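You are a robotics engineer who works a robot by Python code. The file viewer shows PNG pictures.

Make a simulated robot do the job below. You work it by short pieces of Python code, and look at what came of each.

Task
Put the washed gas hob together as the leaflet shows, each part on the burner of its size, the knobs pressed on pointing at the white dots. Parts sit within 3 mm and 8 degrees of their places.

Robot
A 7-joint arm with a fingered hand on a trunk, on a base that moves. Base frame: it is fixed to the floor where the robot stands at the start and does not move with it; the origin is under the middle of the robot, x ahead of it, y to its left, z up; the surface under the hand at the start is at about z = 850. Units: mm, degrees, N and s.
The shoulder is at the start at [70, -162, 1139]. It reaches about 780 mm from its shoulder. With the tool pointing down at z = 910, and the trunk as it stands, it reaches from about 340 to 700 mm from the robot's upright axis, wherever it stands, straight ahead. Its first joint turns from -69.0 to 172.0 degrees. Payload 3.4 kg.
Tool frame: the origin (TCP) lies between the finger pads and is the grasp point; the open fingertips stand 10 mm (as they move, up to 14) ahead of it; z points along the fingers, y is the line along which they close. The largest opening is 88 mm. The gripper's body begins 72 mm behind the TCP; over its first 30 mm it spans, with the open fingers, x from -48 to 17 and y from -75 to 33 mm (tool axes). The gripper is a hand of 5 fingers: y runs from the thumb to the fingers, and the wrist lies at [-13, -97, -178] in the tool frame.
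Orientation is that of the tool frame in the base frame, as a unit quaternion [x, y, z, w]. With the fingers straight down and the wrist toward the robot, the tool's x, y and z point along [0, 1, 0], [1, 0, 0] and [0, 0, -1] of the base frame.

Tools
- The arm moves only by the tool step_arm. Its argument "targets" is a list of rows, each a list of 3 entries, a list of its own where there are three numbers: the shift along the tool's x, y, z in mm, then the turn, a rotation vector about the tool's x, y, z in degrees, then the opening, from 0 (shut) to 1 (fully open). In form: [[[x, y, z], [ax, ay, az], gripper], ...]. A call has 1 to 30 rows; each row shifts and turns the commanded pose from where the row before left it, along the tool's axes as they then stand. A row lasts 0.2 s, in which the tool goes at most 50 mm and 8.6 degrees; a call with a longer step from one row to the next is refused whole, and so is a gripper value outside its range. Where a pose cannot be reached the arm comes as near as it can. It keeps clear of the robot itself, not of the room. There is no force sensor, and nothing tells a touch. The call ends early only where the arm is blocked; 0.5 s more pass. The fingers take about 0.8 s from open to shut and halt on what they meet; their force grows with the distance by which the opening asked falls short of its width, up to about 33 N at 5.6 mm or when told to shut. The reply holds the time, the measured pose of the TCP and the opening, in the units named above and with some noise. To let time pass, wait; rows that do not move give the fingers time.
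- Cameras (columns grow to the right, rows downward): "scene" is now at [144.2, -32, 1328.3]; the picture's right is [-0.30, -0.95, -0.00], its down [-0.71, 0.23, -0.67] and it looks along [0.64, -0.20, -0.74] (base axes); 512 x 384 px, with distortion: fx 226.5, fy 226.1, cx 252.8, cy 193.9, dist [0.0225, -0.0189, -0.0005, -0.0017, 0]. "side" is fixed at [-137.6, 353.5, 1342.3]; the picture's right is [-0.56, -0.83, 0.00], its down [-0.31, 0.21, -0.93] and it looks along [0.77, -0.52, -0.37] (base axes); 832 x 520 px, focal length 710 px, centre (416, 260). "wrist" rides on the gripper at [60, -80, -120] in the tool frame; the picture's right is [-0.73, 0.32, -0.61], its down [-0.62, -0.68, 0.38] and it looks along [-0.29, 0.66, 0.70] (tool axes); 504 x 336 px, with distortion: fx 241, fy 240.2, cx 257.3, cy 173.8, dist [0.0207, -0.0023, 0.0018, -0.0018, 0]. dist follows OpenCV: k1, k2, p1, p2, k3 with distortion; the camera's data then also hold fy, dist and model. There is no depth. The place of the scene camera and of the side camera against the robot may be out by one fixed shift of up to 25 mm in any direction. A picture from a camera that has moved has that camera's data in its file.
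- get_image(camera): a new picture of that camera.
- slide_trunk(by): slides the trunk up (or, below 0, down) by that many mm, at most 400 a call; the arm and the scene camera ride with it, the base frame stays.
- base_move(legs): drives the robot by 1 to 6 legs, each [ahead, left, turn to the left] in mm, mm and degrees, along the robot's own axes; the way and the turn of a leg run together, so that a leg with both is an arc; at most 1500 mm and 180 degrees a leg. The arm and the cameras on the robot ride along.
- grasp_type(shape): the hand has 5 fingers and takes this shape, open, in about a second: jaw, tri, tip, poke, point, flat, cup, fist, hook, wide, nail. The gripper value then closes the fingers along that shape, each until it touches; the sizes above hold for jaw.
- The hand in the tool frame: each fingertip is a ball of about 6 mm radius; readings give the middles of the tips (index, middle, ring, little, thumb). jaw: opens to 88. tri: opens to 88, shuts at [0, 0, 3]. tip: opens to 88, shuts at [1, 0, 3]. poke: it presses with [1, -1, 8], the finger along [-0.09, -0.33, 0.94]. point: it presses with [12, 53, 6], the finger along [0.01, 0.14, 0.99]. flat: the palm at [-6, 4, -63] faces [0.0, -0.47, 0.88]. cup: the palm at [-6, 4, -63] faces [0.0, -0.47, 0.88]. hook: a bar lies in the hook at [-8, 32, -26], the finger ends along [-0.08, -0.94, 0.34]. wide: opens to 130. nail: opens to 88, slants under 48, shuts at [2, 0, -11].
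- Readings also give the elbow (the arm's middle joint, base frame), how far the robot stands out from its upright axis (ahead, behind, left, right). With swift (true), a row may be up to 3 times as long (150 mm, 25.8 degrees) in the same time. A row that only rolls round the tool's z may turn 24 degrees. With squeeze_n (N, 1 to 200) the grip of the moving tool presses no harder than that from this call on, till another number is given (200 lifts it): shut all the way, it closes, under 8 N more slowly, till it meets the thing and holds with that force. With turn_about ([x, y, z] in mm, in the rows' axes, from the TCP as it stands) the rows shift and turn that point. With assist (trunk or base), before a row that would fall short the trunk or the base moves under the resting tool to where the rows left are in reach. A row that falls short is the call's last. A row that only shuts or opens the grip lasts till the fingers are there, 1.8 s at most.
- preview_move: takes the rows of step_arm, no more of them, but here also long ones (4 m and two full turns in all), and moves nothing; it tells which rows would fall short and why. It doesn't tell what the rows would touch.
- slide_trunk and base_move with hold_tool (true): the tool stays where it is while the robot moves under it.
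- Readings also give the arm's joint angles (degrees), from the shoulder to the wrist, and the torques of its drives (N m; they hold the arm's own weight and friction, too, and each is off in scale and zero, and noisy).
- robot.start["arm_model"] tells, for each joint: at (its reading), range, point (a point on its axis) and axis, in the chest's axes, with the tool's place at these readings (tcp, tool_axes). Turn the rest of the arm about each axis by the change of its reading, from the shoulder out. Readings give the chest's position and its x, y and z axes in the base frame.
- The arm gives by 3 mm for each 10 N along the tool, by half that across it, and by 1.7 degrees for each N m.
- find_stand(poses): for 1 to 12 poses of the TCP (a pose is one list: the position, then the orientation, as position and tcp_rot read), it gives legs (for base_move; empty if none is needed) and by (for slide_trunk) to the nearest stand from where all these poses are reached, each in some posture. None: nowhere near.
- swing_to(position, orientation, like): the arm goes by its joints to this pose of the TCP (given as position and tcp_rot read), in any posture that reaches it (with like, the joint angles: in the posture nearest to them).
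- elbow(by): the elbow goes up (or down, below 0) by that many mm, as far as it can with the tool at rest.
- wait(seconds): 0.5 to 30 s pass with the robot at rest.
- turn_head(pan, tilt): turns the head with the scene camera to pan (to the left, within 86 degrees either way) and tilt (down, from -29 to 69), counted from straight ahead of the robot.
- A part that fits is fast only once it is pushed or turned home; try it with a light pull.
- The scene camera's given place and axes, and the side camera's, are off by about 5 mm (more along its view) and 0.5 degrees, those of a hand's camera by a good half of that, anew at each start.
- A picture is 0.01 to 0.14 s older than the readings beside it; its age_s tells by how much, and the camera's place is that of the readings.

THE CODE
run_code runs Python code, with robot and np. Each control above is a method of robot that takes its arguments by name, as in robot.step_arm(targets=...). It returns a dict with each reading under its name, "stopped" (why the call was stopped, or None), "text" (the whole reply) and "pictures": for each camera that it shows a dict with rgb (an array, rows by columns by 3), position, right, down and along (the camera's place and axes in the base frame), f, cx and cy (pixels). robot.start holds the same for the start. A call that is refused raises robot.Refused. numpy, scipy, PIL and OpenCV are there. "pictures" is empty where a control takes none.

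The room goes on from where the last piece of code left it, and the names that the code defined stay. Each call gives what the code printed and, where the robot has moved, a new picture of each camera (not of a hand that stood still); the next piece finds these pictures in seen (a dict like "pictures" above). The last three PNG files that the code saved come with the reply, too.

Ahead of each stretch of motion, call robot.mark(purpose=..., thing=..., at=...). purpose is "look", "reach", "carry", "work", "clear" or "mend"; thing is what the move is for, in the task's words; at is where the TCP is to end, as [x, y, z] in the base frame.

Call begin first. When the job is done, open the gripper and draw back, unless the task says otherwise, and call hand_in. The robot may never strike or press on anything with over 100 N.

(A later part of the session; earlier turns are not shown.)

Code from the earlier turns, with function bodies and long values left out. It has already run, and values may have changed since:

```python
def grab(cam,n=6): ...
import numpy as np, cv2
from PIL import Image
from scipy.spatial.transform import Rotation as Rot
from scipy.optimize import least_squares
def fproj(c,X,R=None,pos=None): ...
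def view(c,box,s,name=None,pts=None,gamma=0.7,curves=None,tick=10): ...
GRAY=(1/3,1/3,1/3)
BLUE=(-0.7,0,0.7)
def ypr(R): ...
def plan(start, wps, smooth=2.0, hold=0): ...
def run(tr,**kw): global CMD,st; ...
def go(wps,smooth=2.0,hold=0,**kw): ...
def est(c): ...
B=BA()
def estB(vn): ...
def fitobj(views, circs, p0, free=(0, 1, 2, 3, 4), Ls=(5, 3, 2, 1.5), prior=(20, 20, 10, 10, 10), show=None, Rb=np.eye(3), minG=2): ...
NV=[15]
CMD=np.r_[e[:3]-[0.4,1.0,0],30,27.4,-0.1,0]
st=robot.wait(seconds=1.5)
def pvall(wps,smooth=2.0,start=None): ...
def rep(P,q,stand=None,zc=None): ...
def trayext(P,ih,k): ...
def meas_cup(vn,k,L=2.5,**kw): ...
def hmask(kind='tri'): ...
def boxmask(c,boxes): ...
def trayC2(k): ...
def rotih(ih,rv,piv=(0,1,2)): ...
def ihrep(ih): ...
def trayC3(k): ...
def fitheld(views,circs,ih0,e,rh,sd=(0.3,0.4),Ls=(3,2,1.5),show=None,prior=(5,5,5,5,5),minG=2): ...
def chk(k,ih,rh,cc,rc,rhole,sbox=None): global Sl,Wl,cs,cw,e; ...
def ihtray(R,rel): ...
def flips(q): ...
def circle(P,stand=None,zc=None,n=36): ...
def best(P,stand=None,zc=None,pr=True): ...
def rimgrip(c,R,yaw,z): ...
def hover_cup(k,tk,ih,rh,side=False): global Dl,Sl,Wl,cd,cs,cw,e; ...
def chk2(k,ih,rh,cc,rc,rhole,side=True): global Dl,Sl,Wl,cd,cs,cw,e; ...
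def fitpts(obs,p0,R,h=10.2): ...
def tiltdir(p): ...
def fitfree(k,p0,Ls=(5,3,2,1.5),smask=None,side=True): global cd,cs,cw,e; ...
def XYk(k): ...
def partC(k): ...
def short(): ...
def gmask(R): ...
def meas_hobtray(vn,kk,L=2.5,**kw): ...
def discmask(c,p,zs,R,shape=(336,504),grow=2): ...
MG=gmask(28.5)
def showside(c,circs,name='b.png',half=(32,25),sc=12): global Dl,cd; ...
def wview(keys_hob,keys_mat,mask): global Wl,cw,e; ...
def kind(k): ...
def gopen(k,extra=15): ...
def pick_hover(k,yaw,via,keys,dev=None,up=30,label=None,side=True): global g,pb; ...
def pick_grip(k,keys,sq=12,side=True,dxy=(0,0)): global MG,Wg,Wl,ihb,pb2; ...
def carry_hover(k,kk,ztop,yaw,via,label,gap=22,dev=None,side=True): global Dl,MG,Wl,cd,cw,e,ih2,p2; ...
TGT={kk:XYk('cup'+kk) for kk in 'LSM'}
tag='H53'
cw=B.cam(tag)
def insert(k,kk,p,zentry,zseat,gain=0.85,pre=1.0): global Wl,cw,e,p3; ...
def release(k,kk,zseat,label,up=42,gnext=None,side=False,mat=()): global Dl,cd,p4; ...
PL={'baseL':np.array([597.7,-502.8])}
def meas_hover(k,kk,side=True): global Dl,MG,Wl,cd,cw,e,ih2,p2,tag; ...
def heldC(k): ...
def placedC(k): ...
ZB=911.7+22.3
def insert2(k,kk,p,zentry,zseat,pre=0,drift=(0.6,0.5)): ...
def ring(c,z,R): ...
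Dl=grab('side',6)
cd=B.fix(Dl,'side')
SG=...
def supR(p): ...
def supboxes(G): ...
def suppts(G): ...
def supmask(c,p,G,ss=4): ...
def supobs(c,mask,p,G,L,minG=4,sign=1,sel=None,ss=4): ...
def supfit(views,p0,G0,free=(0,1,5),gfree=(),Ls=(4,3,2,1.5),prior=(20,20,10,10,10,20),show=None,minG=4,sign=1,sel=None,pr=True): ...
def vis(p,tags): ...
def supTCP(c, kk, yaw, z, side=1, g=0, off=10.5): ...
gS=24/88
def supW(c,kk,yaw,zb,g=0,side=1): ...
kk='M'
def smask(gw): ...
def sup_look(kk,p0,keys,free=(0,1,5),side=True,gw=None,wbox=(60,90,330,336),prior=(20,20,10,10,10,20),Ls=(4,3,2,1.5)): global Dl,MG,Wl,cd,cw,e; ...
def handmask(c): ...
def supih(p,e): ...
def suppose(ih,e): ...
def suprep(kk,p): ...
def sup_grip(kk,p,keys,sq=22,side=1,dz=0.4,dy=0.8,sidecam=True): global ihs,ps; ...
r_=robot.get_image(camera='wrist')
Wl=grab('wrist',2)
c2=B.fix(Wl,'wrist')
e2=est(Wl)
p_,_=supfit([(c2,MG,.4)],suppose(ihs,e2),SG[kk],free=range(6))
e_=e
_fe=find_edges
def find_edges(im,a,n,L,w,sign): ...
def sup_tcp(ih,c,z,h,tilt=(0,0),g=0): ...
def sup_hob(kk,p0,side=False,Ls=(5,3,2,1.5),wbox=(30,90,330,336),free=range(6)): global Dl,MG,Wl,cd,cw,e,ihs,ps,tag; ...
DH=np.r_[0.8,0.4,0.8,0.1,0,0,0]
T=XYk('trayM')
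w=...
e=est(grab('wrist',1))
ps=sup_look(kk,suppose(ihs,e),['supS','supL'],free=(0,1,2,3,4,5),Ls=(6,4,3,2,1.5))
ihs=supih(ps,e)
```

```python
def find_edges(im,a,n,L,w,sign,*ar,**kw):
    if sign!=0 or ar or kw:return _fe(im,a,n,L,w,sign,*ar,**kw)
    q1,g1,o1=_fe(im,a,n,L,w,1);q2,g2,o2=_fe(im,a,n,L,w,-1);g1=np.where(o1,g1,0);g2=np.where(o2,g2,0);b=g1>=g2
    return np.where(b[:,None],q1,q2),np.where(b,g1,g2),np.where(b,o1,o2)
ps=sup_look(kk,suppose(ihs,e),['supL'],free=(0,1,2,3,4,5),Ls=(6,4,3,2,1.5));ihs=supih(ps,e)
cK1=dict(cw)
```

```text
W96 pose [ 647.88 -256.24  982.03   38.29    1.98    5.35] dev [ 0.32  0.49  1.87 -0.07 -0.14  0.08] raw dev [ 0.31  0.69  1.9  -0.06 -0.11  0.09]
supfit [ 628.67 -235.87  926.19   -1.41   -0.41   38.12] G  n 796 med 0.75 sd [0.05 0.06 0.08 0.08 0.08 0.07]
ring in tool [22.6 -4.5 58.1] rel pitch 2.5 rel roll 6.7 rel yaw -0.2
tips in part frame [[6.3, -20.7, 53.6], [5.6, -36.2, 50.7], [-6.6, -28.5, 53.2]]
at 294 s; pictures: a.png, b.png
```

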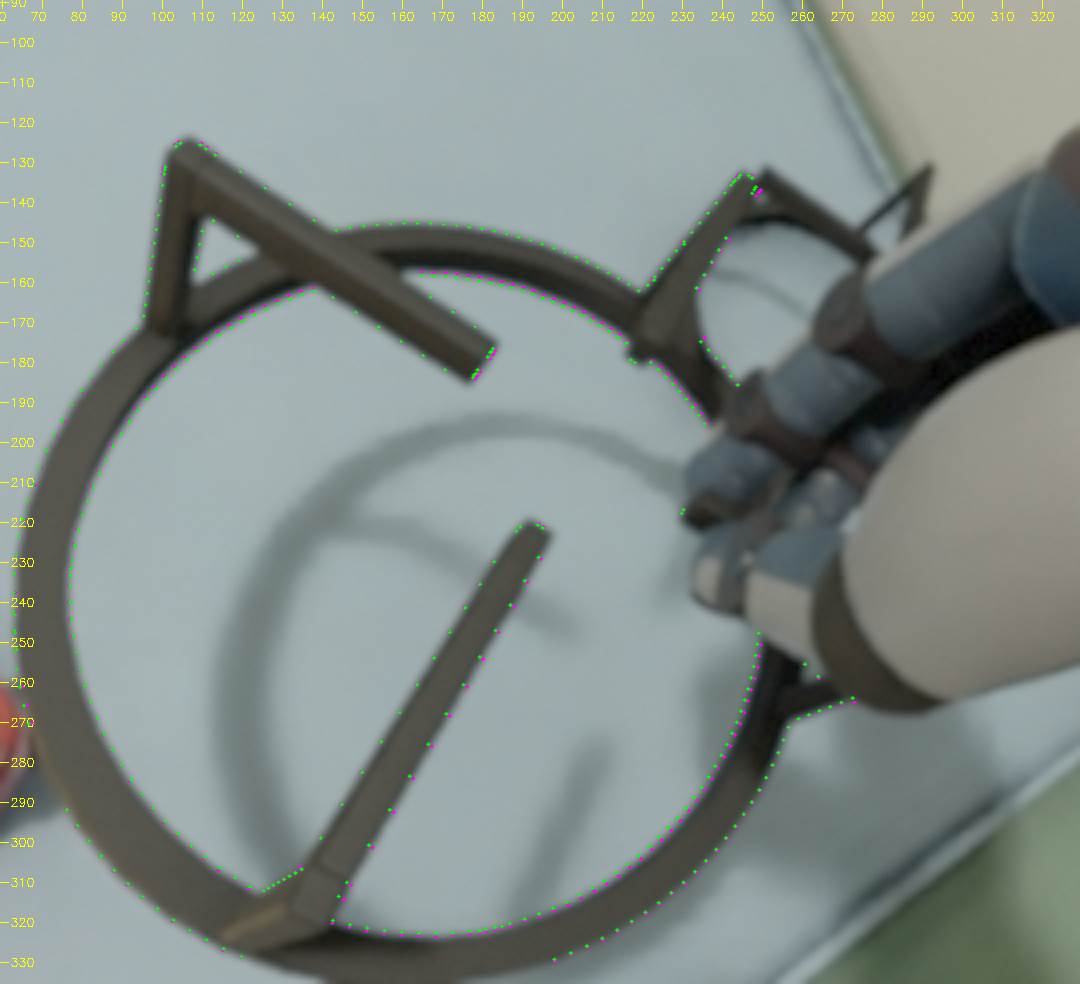

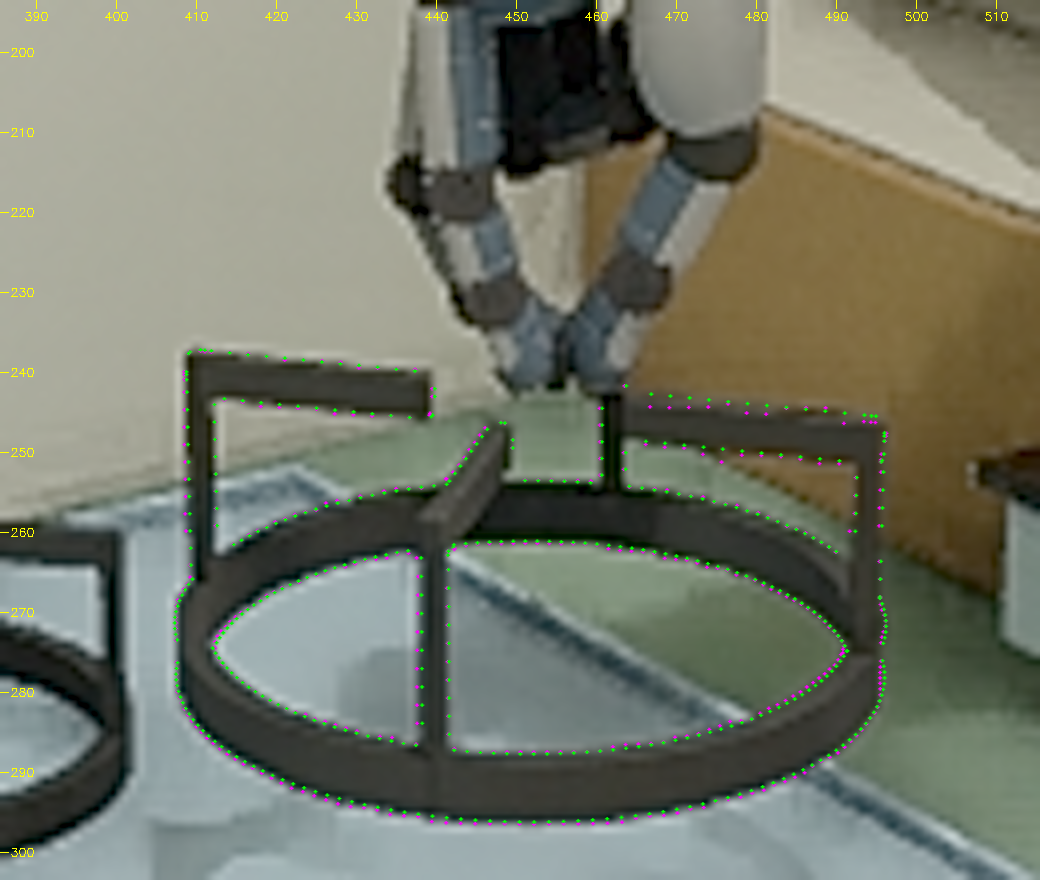

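```python
w=[(sup_tcp(ihs,(606,-340),960,31),32),(sup_tcp(ihs,(595,-430),972,24),38),(sup_tcp(ihs,(592,-600),972,0),38),(sup_tcp(ihs,(592,-800),972,-38),36),(sup_tcp(ihs,T,966,-46.1)-DH,26),(sup_tcp(ihs,T,937,-46.1)-DH,15)]
r=pvall(w+[(sup_tcp(ihs,T,909,-46.1),10)],smooth=2.5)
if 'every row' in r['text']:
    go(w,smooth=2.5);print(short());sup_hob('M',None)
```

```text
26 rows; k 1 | every row is in reach
fingertips at the last pose, as now bent (base frame): [[583.0, -871.0, 963.0], [572.0, -882.0, 961.0], [550.0, -888.0, 1016.0], [542.0, -895.0, 1020.0], [569.0, -868.0, 963.0]]
rows 23 t 299.8 cmd [ 572.12 -876.07  991.39  -45.97    2.53    6.71    0.  ] meas-cmd [1.88 2.67 2.51 0.   0.01 0.18] w 0.0 q [89.2, 119.3, -81.4, 54.9, 83.4, -56.6, 14.3] el [277.6, -646.1, 1137.9] tq [-3.03, 0.0, 4.56, 0.55, 0.14, 0.66, 0.13]
  tips [[7.3, 4.4, 4.8], [-7.5, 3.4, 3.8], [-0.1, -7.7, 2.0]]
[]
H97 dev [1.66 0.51 1.5  0.1  0.04 0.29] raw [2.37 1.   1.15 0.11 0.04 0.33]
supfit [ 594.67 -856.01  933.24   -1.4    -2.2   -44.73] G  n 229 med 1.3 sd [0.1  0.11 0.29 0.22 0.19 0.12]
ring in tool [21.1 -2.3 62.6] rel pitch 0.0 rel roll 6.4 rel yaw 1.1
tips in part frame [[6.2, -20.3, 56.0], [4.8, -35.1, 55.3], [-6.1, -27.7, 57.9]]
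ring-tray [ 2.04 -2.06] above hob 24.1
at 300 s; pictures: scene, wrist, side, c.png, a.png
```

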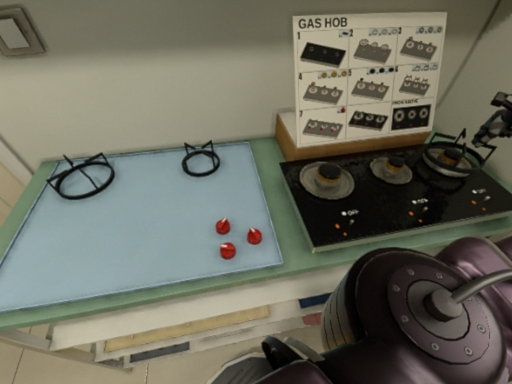

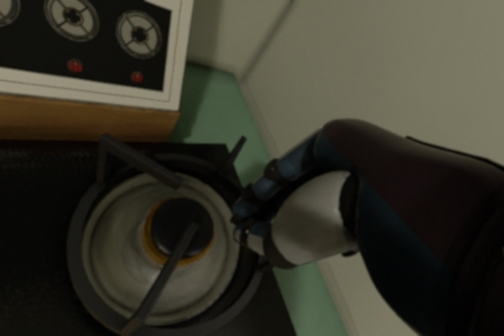

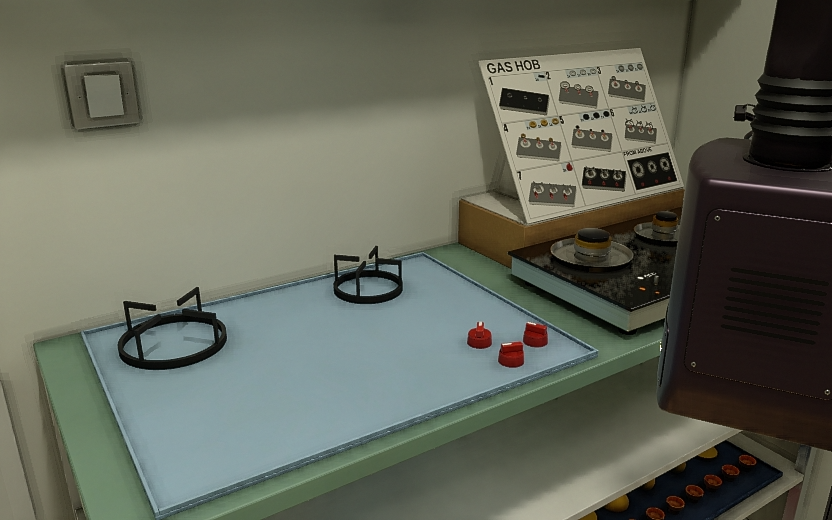

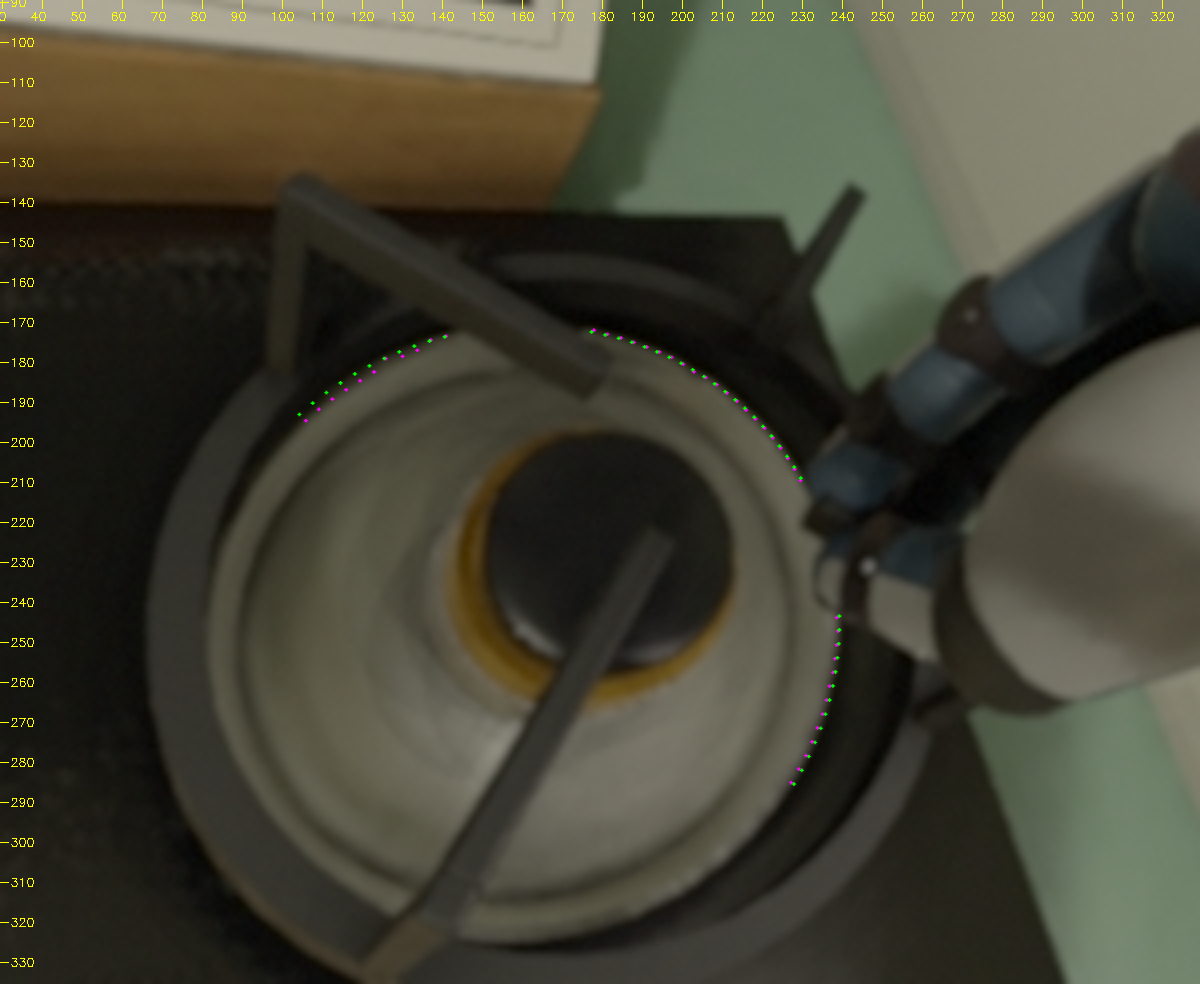

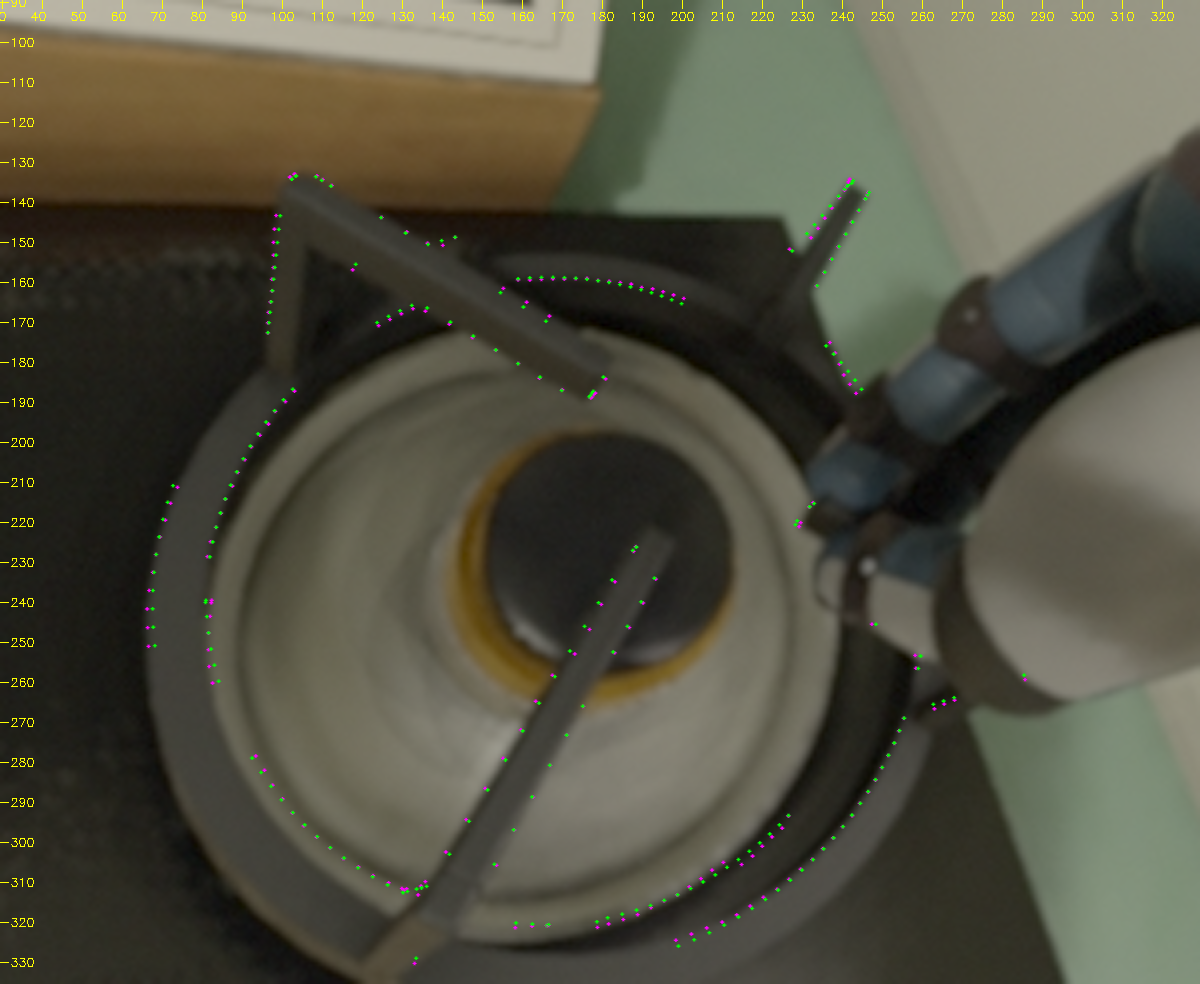

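```python
from scipy import ndimage as ndi
ih_prev=supih(np.r_[628.67,-235.87,926.19,-1.41,-0.41,38.12],np.r_[647.88,-256.24,982.03,38.29,1.98,5.35])
def ih_rot(ih,rv,piv=np.array([0,-2.,2.5]),t=(0,0,0)):
    Q=Rot.from_rotvec(np.radians(rv)).as_matrix();return Q@(ih[0]-piv)+piv+np.array(t),Q@ih[1]
def allobs(c,mask,p,G):
    # silhouette edges plus both edges of the ring's top face, minus what the arms hide
    P,T,K=suppts(G);Q=supR(p);X=p[:3]+P@Q.T;a=fproj(c,X);t=fproj(c,X+0.3*T@Q.T)-a;tl=np.linalg.norm(t,axis=1);n=np.c_[t[:,1],-t[:,0]]/(tl[:,None]+1e-12)
    H,W=c['rgb'].shape[:2];ss=4;m=supmask(c,p,G,ss);ma=np.zeros((H,W),np.uint8)
    for V in supboxes(G):
        u=fproj(c,p[:3]+V@Q.T)
        if (u[:,0]>-900).all():cv2.fillConvexPoly(ma,cv2.convexHull(u.round().astype(np.int32)),1)
    ma=cv2.dilate(ma,np.ones((5,5),np.uint8))>0
    def at(u):
        q=((u+.5)*ss-.5).round().astype(int);return m[np.clip(q[:,1],0,H*ss-1),np.clip(q[:,0],0,W*ss-1)]>0
    iy,ix=np.clip(a[:,1].round().astype(int),0,H-1),np.clip(a[:,0].round().astype(int),0,W-1)
    sil=at(a+0.6*n)!=at(a-0.6*n);ok=np.where((K==9)|(K==11),~ma[iy,ix],sil&(K<8))
    ok&=(a[:,0]>5)&(a[:,1]>5)&(a[:,0]<W-6)&(a[:,1]<H-6)&(tl>0.05)&~mask[iy,ix]
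    return np.where(ok)[0],a,n
def supscore(c,mask,ih,ee,G,idx,gx,gy):
    p=suppose(ih,ee);P,T,K=PTK;Q=supR(p);X=p[:3]+P[idx]@Q.T;a=fproj(c,X);t=fproj(c,X+0.3*T[idx]@Q.T)-a;n=np.c_[t[:,1],-t[:,0]]/np.linalg.norm(t,axis=1,keepdims=True)
    g=ndi.map_coordinates(gx,a.T[::-1],order=1)*n[:,0]+ndi.map_coordinates(gy,a.T[::-1],order=1)*n[:,1]
    return np.mean(np.minimum(np.abs(g),0.09))
from scipy.optimize import minimize
def sup_inhand(c,mask,ih0,ee,G,rolls=np.arange(-4,9,1.),show='a.png',wbox=(30,90,330,336)):
    global PTK
    PTK=suppts(G);lg=np.log(c['rgbf'].mean(2)+8);gx=ndi.gaussian_filter(lg,0.8,order=(0,1));gy=ndi.gaussian_filter(lg,0.8,order=(1,0))
    idx=allobs(c,mask,suppose(ih0,ee),G)[0];R_=[]
    for ry in rolls:
        for rx in np.arange(-3,3.1,1):
            for rz in (-2,-1,0,1,2):R_.append((supscore(c,mask,ih_rot(ih0,(rx,ry,rz)),ee,G,idx,gx,gy),rx,ry,rz))
    R_.sort(reverse=True);x=np.r_[R_[0][1:],0,0,0];print('coarse',np.round(R_[:3],3).tolist())
    for it in range(2):
        idx=allobs(c,mask,suppose(ih_rot(ih0,x[:3],t=x[3:]),ee),G)[0]
        s=minimize(lambda x:-supscore(c,mask,ih_rot(ih0,x[:3],t=x[3:]),ee,G,idx,gx,gy)+0.0007*(x[3:]**2).sum(),x,method='Nelder-Mead',options=dict(initial_simplex=x+np.vstack([np.zeros(6),np.eye(6)*.5]),xatol=.01,fatol=1e-6,maxfev=900));x=s.x
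    print('fine',x,-s.fun);ih=ih_rot(ih0,x[:3],t=x[3:]);p=suppose(ih,ee)
    if show:view(c,wbox,4,show,gamma=0.45,curves=[p[:3]+PTK[0][idx]@supR(p).T])
    return ih
Wl=grab('wrist',6);cw=B.fix(Wl,'wrist');e=est(Wl)
ihs=sup_inhand(cw,MG,ih_prev,e,SG['M'],rolls=np.arange(-9,9,1.));ps=suppose(ihs,e);print(ps);suprep('M',ps)
```

```text
coarse [[0.073, 2.0, -4.0, -1.0], [0.071, 1.0, -4.0, -1.0], [0.071, 2.0, -4.0, 0.0]]
fine [ 1.54 -3.4  -0.21 -0.93 -0.63 -0.17] 0.07761571563910107
[ 589.91 -854.48  935.92   -1.08    3.25  -45.85]
ring in tool [18.3 -6.7 59.1] rel pitch 4.1 rel roll 10.1 rel yaw 0.0
tips in part frame [[7.3, -20.4, 52.1], [6.3, -35.2, 50.4], [-5.0, -28.1, 52.7]]
at 300 s; pictures: a.png
```

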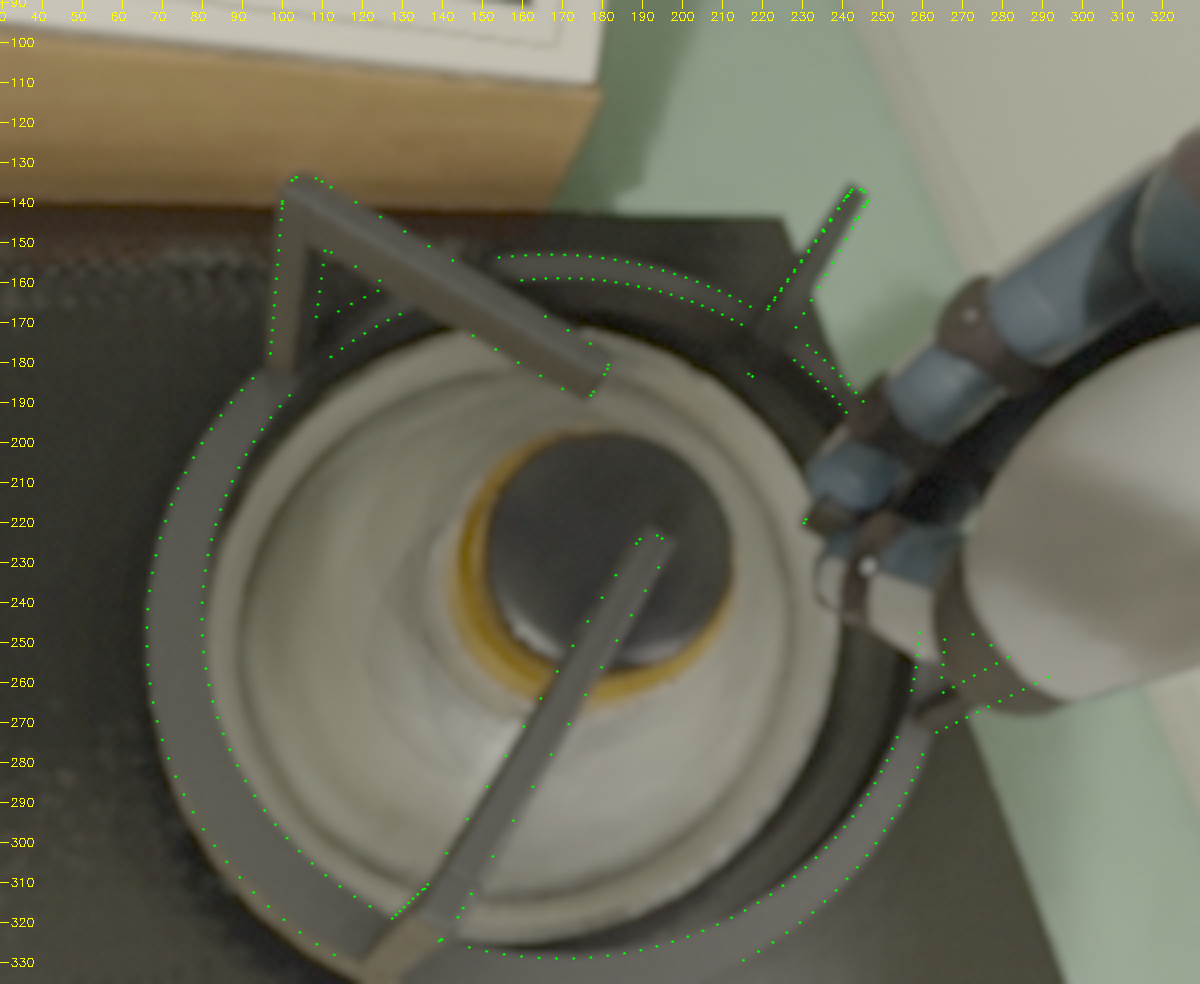

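```python
def sup_refine(c,mask,ih0,ee,G,Ls=(1.5,1.2),tprior=0.7):
    x=np.zeros(6);P=suppts(G)[0];im=np.repeat(60*np.log(c['rgbf'].mean(2)+8)[:,:,None],3,2).astype(np.float32)
    for L in Ls:
        idx,a,n=allobs(c,mask,suppose(ih_rot(ih0,x[:3],t=x[3:]),ee),G)
        q,g,o=find_edges(im,a[idx],n[idx],L,GRAY,0);o&=g>2.5;i=idx[o];q=q[o];n=n[i]
        def f(x):
            p=suppose(ih_rot(ih0,x[:3],t=x[3:]),ee);return np.r_[((fproj(c,p[:3]+P[i]@supR(p).T)-q)*n).sum(1)/.4,x[3:]/tprior*2,x[:3]/3]
        s=least_squares(f,x,loss='cauchy',f_scale=1.5);x=s.x
    print('refine',x,'n',len(i),'med',np.median(np.abs(s.fun)).round(2));return ih_rot(ih0,x[:3],t=x[3:]),i,q
def sup_hob(kk,ih0,rolls=np.arange(-5,6,1.),wbox=(30,90,330,336),n=5):
    global e,cw,Wl,MG,ps,ihs,tag
    Wl=grab('wrist',n);e=est(Wl);cw=B.fix(Wl,'wrist');MG=smask(st['gripper_width']+3)
    MG[235:275,255:310]=1
    ih=sup_inhand(cw,MG,ih0,e,SG[kk],rolls=rolls,show=None);ihs,i,q=sup_refine(cw,MG,ih,e,SG[kk]);p=suppose(ihs,e)
    m=cv2.dilate(supmask(cw,p,SG[kk],1),np.ones((5,5),np.uint8))>0
    # the ring hides the tray's rim only where it is in front of it
    c0=XYk('tray'+kk);vs=[(cw,MG|m,.4)];R=B.P[f'tray{kk}.R']+B.P['dRd']
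    ma=np.zeros((336,504),np.uint8)
    for V in supboxes(SG[kk]):cv2.fillConvexPoly(ma,cv2.convexHull(fproj(cw,p[:3]+V@supR(p).T).round().astype(np.int32)),1)
    ma=cv2.dilate(ma,np.ones((7,7),np.uint8))>0
    pt=fitobj(vs,[(B.P['ht'],R,'all',GRAY,-1)],np.r_[c0,B.P['zh'],0,0],free=(0,1),Ls=(3,2,1.5),prior=(2,2,1,1,1))
    Rc=20.4 if kk=='S' else B.P[f'crown{kk}.R']
    pc=fitobj([(cw,MG|ma,.4)],[(15.74,Rc,'far',BLUE,1),(4.9,Rc,'near',BLUE,1)],np.r_[TGT[kk],ZB-5.1,0,0],free=(0,1),Ls=(3,2,1.5),prior=(2,2,1,1,1))
    print('camera error by tray',pt[:2]-c0,'by crown',pc[:2]-TGT[kk])
    ps=p;suprep(kk,ps);print('pose',ps,'dev',e-CMD[:6],'\nring-tray',ps[:2]-pt[:2],'by crown',ps[:2]-(c0+pc[:2]-TGT[kk]),'above hob',(ps[2]-B.P['zh']).round(1))
    view(cw,wbox,4,'a.png',gamma=0.45,curves=[p[:3]+suppts(SG[kk])[0][i]@supR(p).T,ring(pt,B.P['zh']+B.P['ht'],R),ring(pc,ZB-.2,Rc)])
    return pt,pc
pt,pc=sup_hob('M',ihs,rolls=np.arange(-2,3,1.))
```

```text
coarse [[0.08, 0.0, 0.0, 0.0], [0.077, -1.0, 0.0, 0.0], [0.077, 0.0, 0.0, -1.0]]
fine [ 0.1  -0.05  0.23 -0.04 -0.38 -0.23] 0.08230871900243478
refine [ 0.31 -0.09 -0.62  0.47  1.06  0.03] n 305 med 0.99
fit [ 594.06 -852.81  909.11    0.      0.  ] n 56 med 0.3 sd [0.14 0.21]
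fit [ 592.29 -851.87  928.9     0.      0.  ] n 52 med 0.46 sd [0.17 0.12]
camera error by tray [1.44 1.13] by crown [1.06 1.61]
ring in tool [18.5 -6.5 58.9] rel pitch 4.4 rel roll 10.3 rel yaw 0.4
tips in part frame [[6.7, -20.9, 51.9], [5.6, -35.6, 50.1], [-5.6, -28.4, 52.4]]
pose [ 590.18 -854.42  936.15   -0.96    3.61  -45.41] dev [2.37 1.   1.15 0.11 0.04 0.33] 
ring-tray [-3.89 -1.61] by crown [-3.51 -2.1 ] above hob 27.0
at 300 s; pictures: a.png
```

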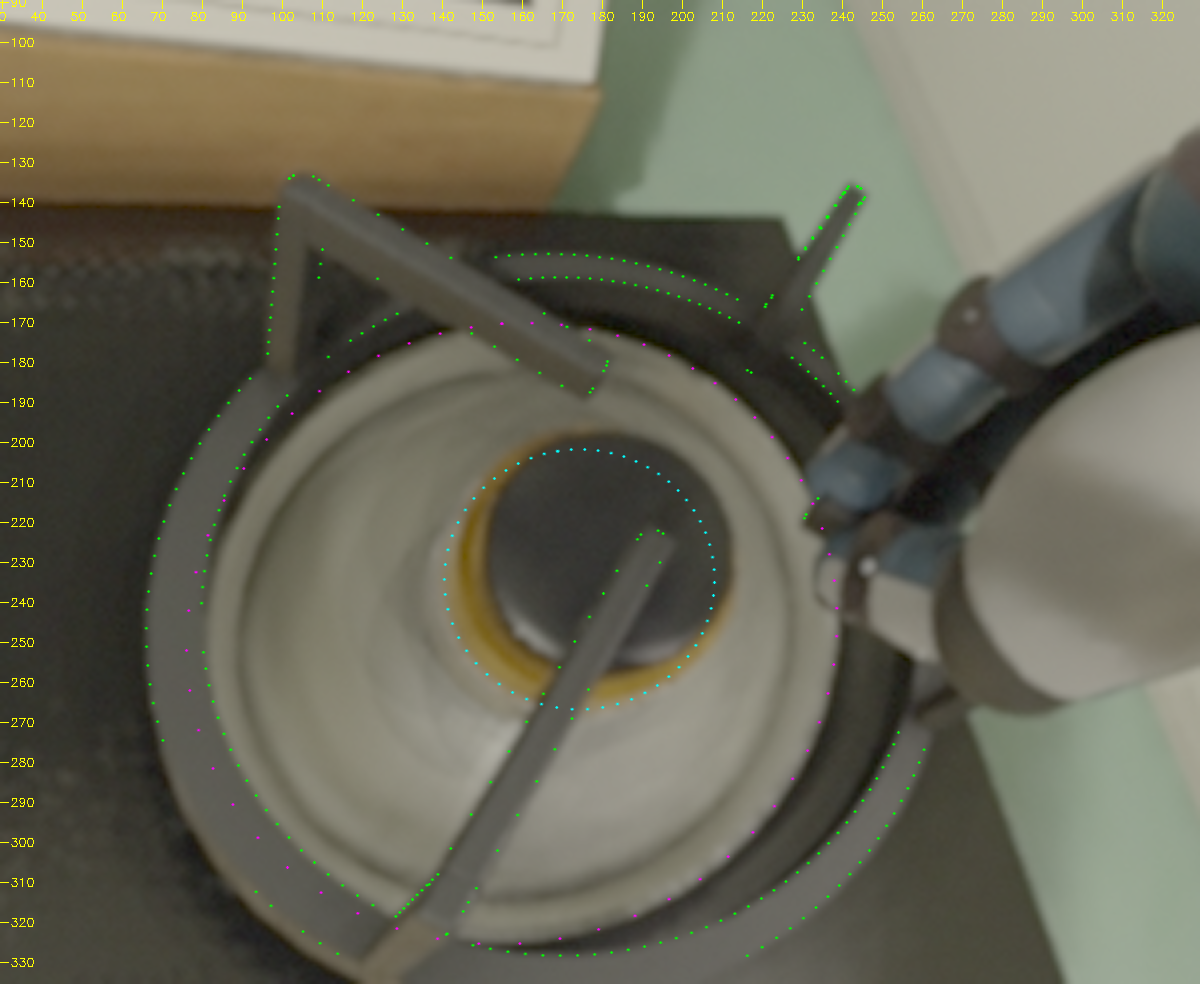

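```python
def sup_down(off,drift=(0.6,0.7),lead=0.9):
    global dev0,tq0
    tl=np.hypot(*ps[3:5]);u=np.array([ps[4],-ps[3]])/tl;drop=SG[kk][0]*np.sin(np.radians(tl));zh_=B.P['zh']
    A=CMD.copy();A[:2]+=-np.array(off)+lead*u-np.array(drift)*.5;A[2]+=zh_+10.2+drop+2.5-ps[2]
    F=A.copy();F[:2]+=-0.6*lead*u-np.array(drift)*.5;F[2]=CMD[2]+zh_+drop+0.3-ps[2]
    dev0=e-CMD[:6];tq0=np.array(st['joint torques']);print('tilt',tl,u,drop)
    go([(A,7),(F,3.5)],smooth=1.0)
sup_down((-3.7,-1.8))
pt,pc=sup_hob('M',ihs,rolls=np.arange(-4,8,1.));print('dev change',e-CMD[:6]-dev0,'tq',np.array(st['joint torques'])-tq0)
```

```text
tilt 3.7326788905111754 [0.97 0.26] 4.290186419948332
rows 7 t 301.5 cmd [ 575.56 -874.88  968.94  -45.97    2.53    6.71    0.  ] meas-cmd [2.24 1.68 1.06 0.05 0.06 0.29] w 0.0 q [92.0, 119.2, -86.9, 55.2, 83.5, -53.3, 15.1] el [279.8, -647.8, 1127.4] tq [-2.06, -0.86, 4.38, 0.68, 0.18, 0.75, 0.12]
  tips [[7.3, 4.4, 4.8], [-7.5, 3.4, 3.8], [-0.1, -7.7, 2.0]]
coarse [[0.079, -1.0, 0.0, 0.0], [0.078, 0.0, 0.0, 0.0], [0.077, 0.0, 1.0, 0.0]]
fine [-0.34  0.26  0.35 -0.11 -0.42 -0.13] 0.08385632225054093
refine [-0.37  0.11 -0.26 -0.04  0.18  0.15] n 318 med 0.98
fit [ 594.02 -853.36  909.11    0.      0.  ] n 17 med 0.13 sd [0.18 0.19]
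fit [ 590.36 -851.46  928.9     0.      0.  ] n 48 med 0.7 sd [0.16 0.13]
camera error by tray [1.39 0.58] by crown [-0.87  2.02]
ring in tool [18.8 -6.1 58.8] rel pitch 3.7 rel roll 9.9 rel yaw 0.3
tips in part frame [[6.9, -20.7, 51.8], [5.8, -35.4, 50.2], [-5.4, -28.3, 52.5]]
pose [ 592.57 -852.55  913.99   -1.11    2.93  -45.64] dev [ 0.87  1.83  1.35  0.03 -0.06  0.33] 
ring-tray [-1.45  0.81] by crown [ 0.8  -0.62] above hob 4.9
dev change [-1.5   0.83  0.2  -0.08 -0.1   0.  ] tq [ 0.97 -0.86 -0.18  0.13  0.04  0.09 -0.01]
at 302 s; pictures: scene, wrist, side, a.png
```

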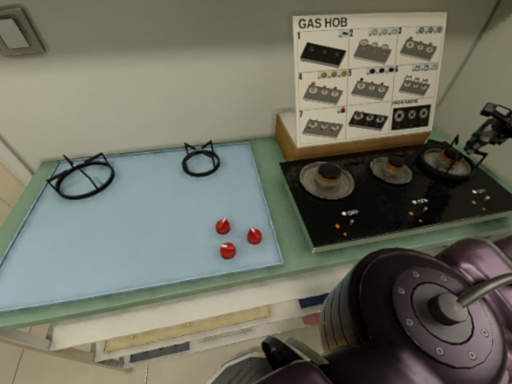

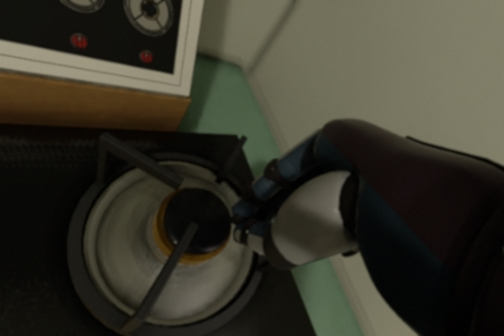

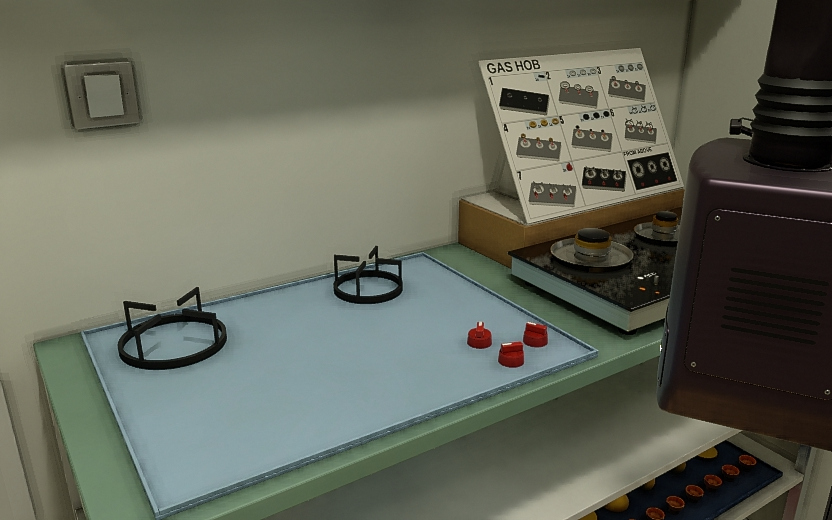

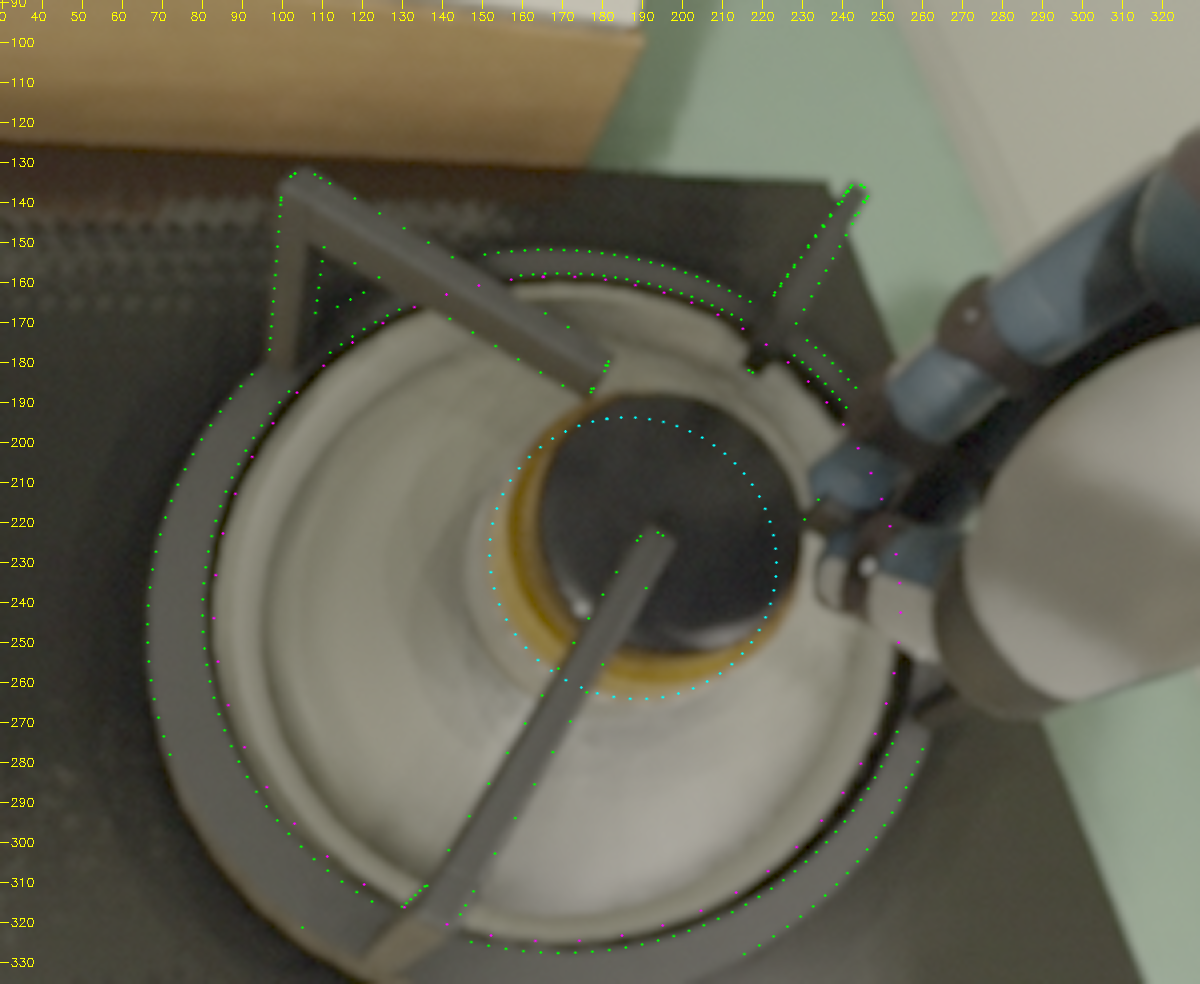

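```python
def sup_set(label,up=34,gopen_=gS,frac=0.7):
    DEV=np.r_[e-CMD[:6],0]
    F=sup_tcp(ihs,ps[:2],B.P['zh']+0.2,ps[5],tilt=ps[3:5]*(1-frac))-DEV;print('F-CMD',F-CMD)
    go([(F,4)],smooth=1.0)
    O=F.copy();O[6]=gopen_;U=O.copy();U[2]+=up;U[4:6]*=0.3
    robot.mark(purpose='clear',thing=label,at=list(U[:3]))
    O1=O.copy();O1[2]+=15
    run(np.vstack([[O,O],plan(O,[(O1,14),(U,18)],1.0)]))
def sup_check(kk,h,side=False):
    global e,cw,Wl,MG,ps,cd,Dl
    Wl=grab('wrist',5);e=est(Wl);cw=B.fix(Wl,'wrist');MG=smask(st['gripper_width']+3);G=SG[kk];P=suppts(G)[0]
    p=np.r_[XYk('tray'+kk),B.P['zh'],0,0,h];p0=p.copy();im=np.repeat(60*np.log(cw['rgbf'].mean(2)+8)[:,:,None],3,2).astype(np.float32)
    for L in (3,2,1.5,1.2):
        idx,a,n=allobs(cw,MG,p,G);q,g,o=find_edges(im,a[idx],n[idx],L,GRAY,0);o&=g>2.5;i=idx[o];q=q[o];n=n[i]
        s=least_squares(lambda p:np.r_[((fproj(cw,p[:3]+P[i]@supR(p).T)-q)*n).sum(1)/.4,(p-p0)/[2,2,.7,1,1,3]],p,loss='cauchy',f_scale=1.5);p=s.x
    ps=p;print('placed',p,'-tray',p[:3]-p0[:3],'n',len(i),'med',np.median(np.abs(s.fun)).round(2))
    view(cw,(30,90,330,336),4,'a.png',gamma=0.45,curves=[p[:3]+P[i]@supR(p).T])
    if side:
        Dl=grab('side',4);cd=B.fix(Dl,'side');u=fproj(cd,p[:3]+[0,0,25])[0].astype(int);view(cd,(u[0]-55,u[1]-45,u[0]+55,u[1]+40),10,'b.png',gamma=0.5)
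    return p
sup_set('medium pan support');PL['supM']=sup_check('M',-45.6)
```

```text
F-CMD [-2.   -0.76 -5.58  0.12  0.88  2.01  0.  ]
rows 3 t 302.5 cmd [ 573.57 -875.64  963.35  -45.85    3.41    8.72    0.  ] meas-cmd [ 2.23  1.24  1.35 -0.07  0.13 -0.  ] w 0.0 q [94.2, 120.4, -88.4, 55.7, 84.5, -51.6, 14.4] el [271.8, -649.7, 1121.7] tq [-2.46, -1.73, 4.41, 0.84, 0.24, 0.76, 0.12]
  tips [[7.3, 4.4, 4.8], [-7.5, 3.4, 3.8], [-1.0, -6.8, 2.2]]
rows 6 t 305.0 cmd [ 573.57 -875.64  997.35  -45.85    1.02    2.62    0.27] meas-cmd [ 0.93  2.74  0.15 -0.08 -0.1  -0.02] w 27.0 q [85.3, 117.6, -79.3, 54.1, 81.4, -58.9, 14.7] el [287.5, -643.1, 1145.2] tq [-2.5, 1.12, 3.54, 0.7, 0.0, 0.48, 0.1]
  tips [[6.4, 18.0, 3.1], [-7.8, 18.3, 2.2], [0.2, -18.7, 1.3]]
placed [ 593.79 -854.69  909.83   -0.     -0.32  -46.03] -tray [ 1.16 -0.75  0.72] n 337 med 1.05
at 305 s; pictures: scene, wrist, side, a.png
```

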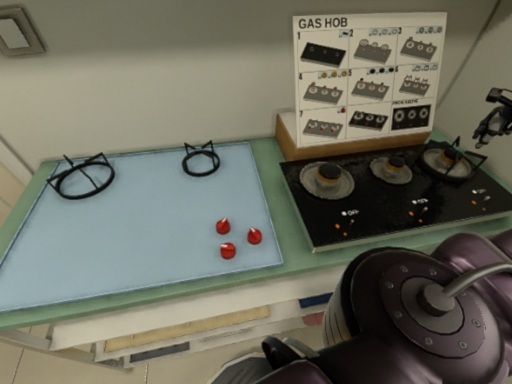

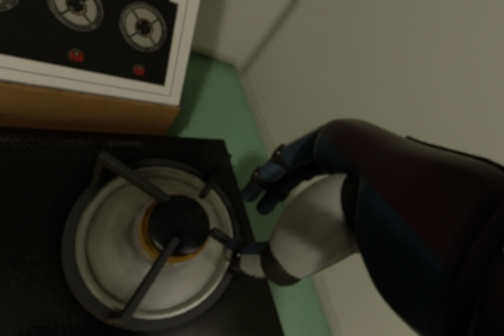

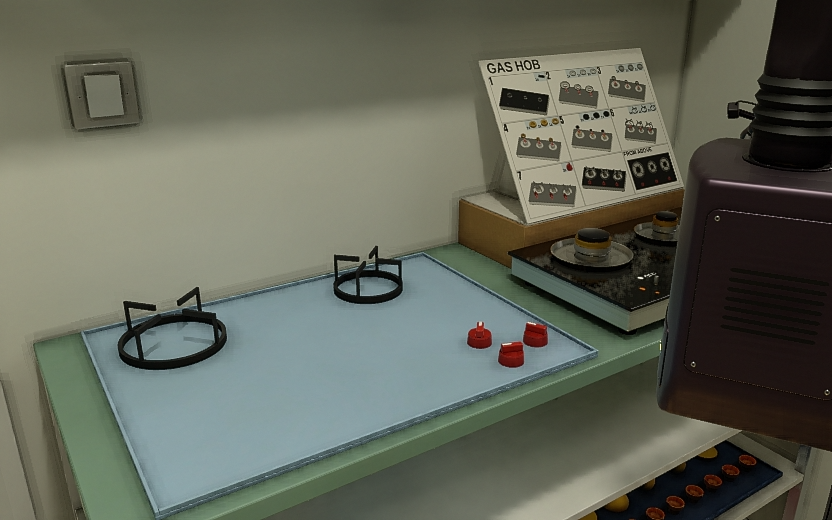

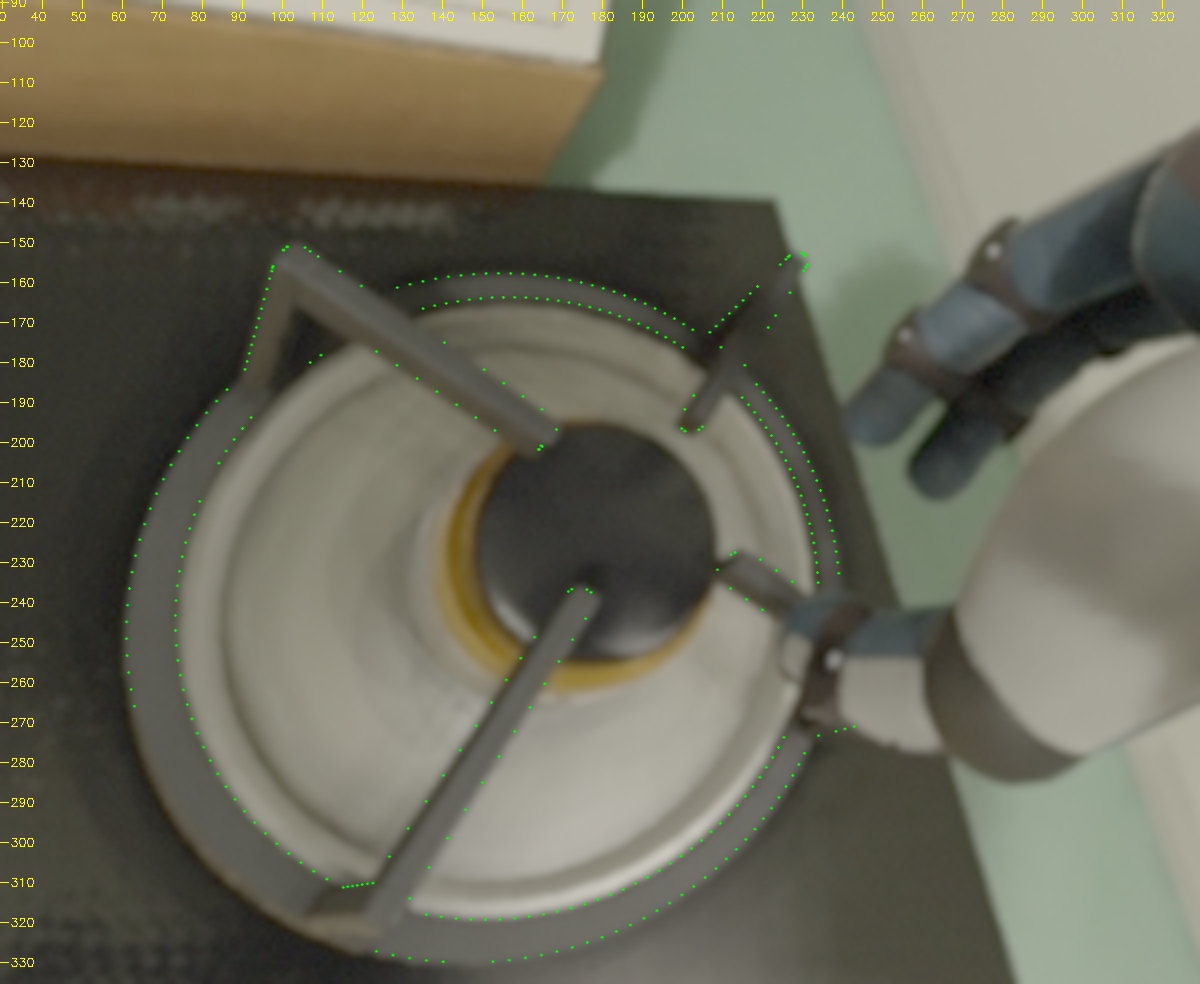

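```python
def rect(c,y0,y1,z0_,z1,s=5):
    ys=np.arange(y0,y1,-1/s);ts=np.arange(z1,z0_,-1/s/1.198)
    Y,Z=np.meshgrid(ys,ts);X=np.stack([695+0.66*(Z-955)+(Y+660)*0.019,Y,Z],-1).reshape(-1,3);u=fproj(c,X).reshape(*Y.shape,2).astype(np.float32)
    im=cv2.remap(c.get('rgbf',c['rgb']).astype(np.float32),u[...,0],u[...,1],cv2.INTER_CUBIC)
    return (np.clip(im/im.max(),0,1)**0.6*255).astype(np.uint8)
ims=[rect(B.cam(t),-720,-900,945,1050) for t in('H84','H74')]
Image.fromarray(np.vstack(ims)).save('b.png')
Image.fromarray(rect(B.cam('H91'),-500,-800,945,1130,4)).save('c.png')
```

```text
at 305 s; pictures: b.png, c.png
```

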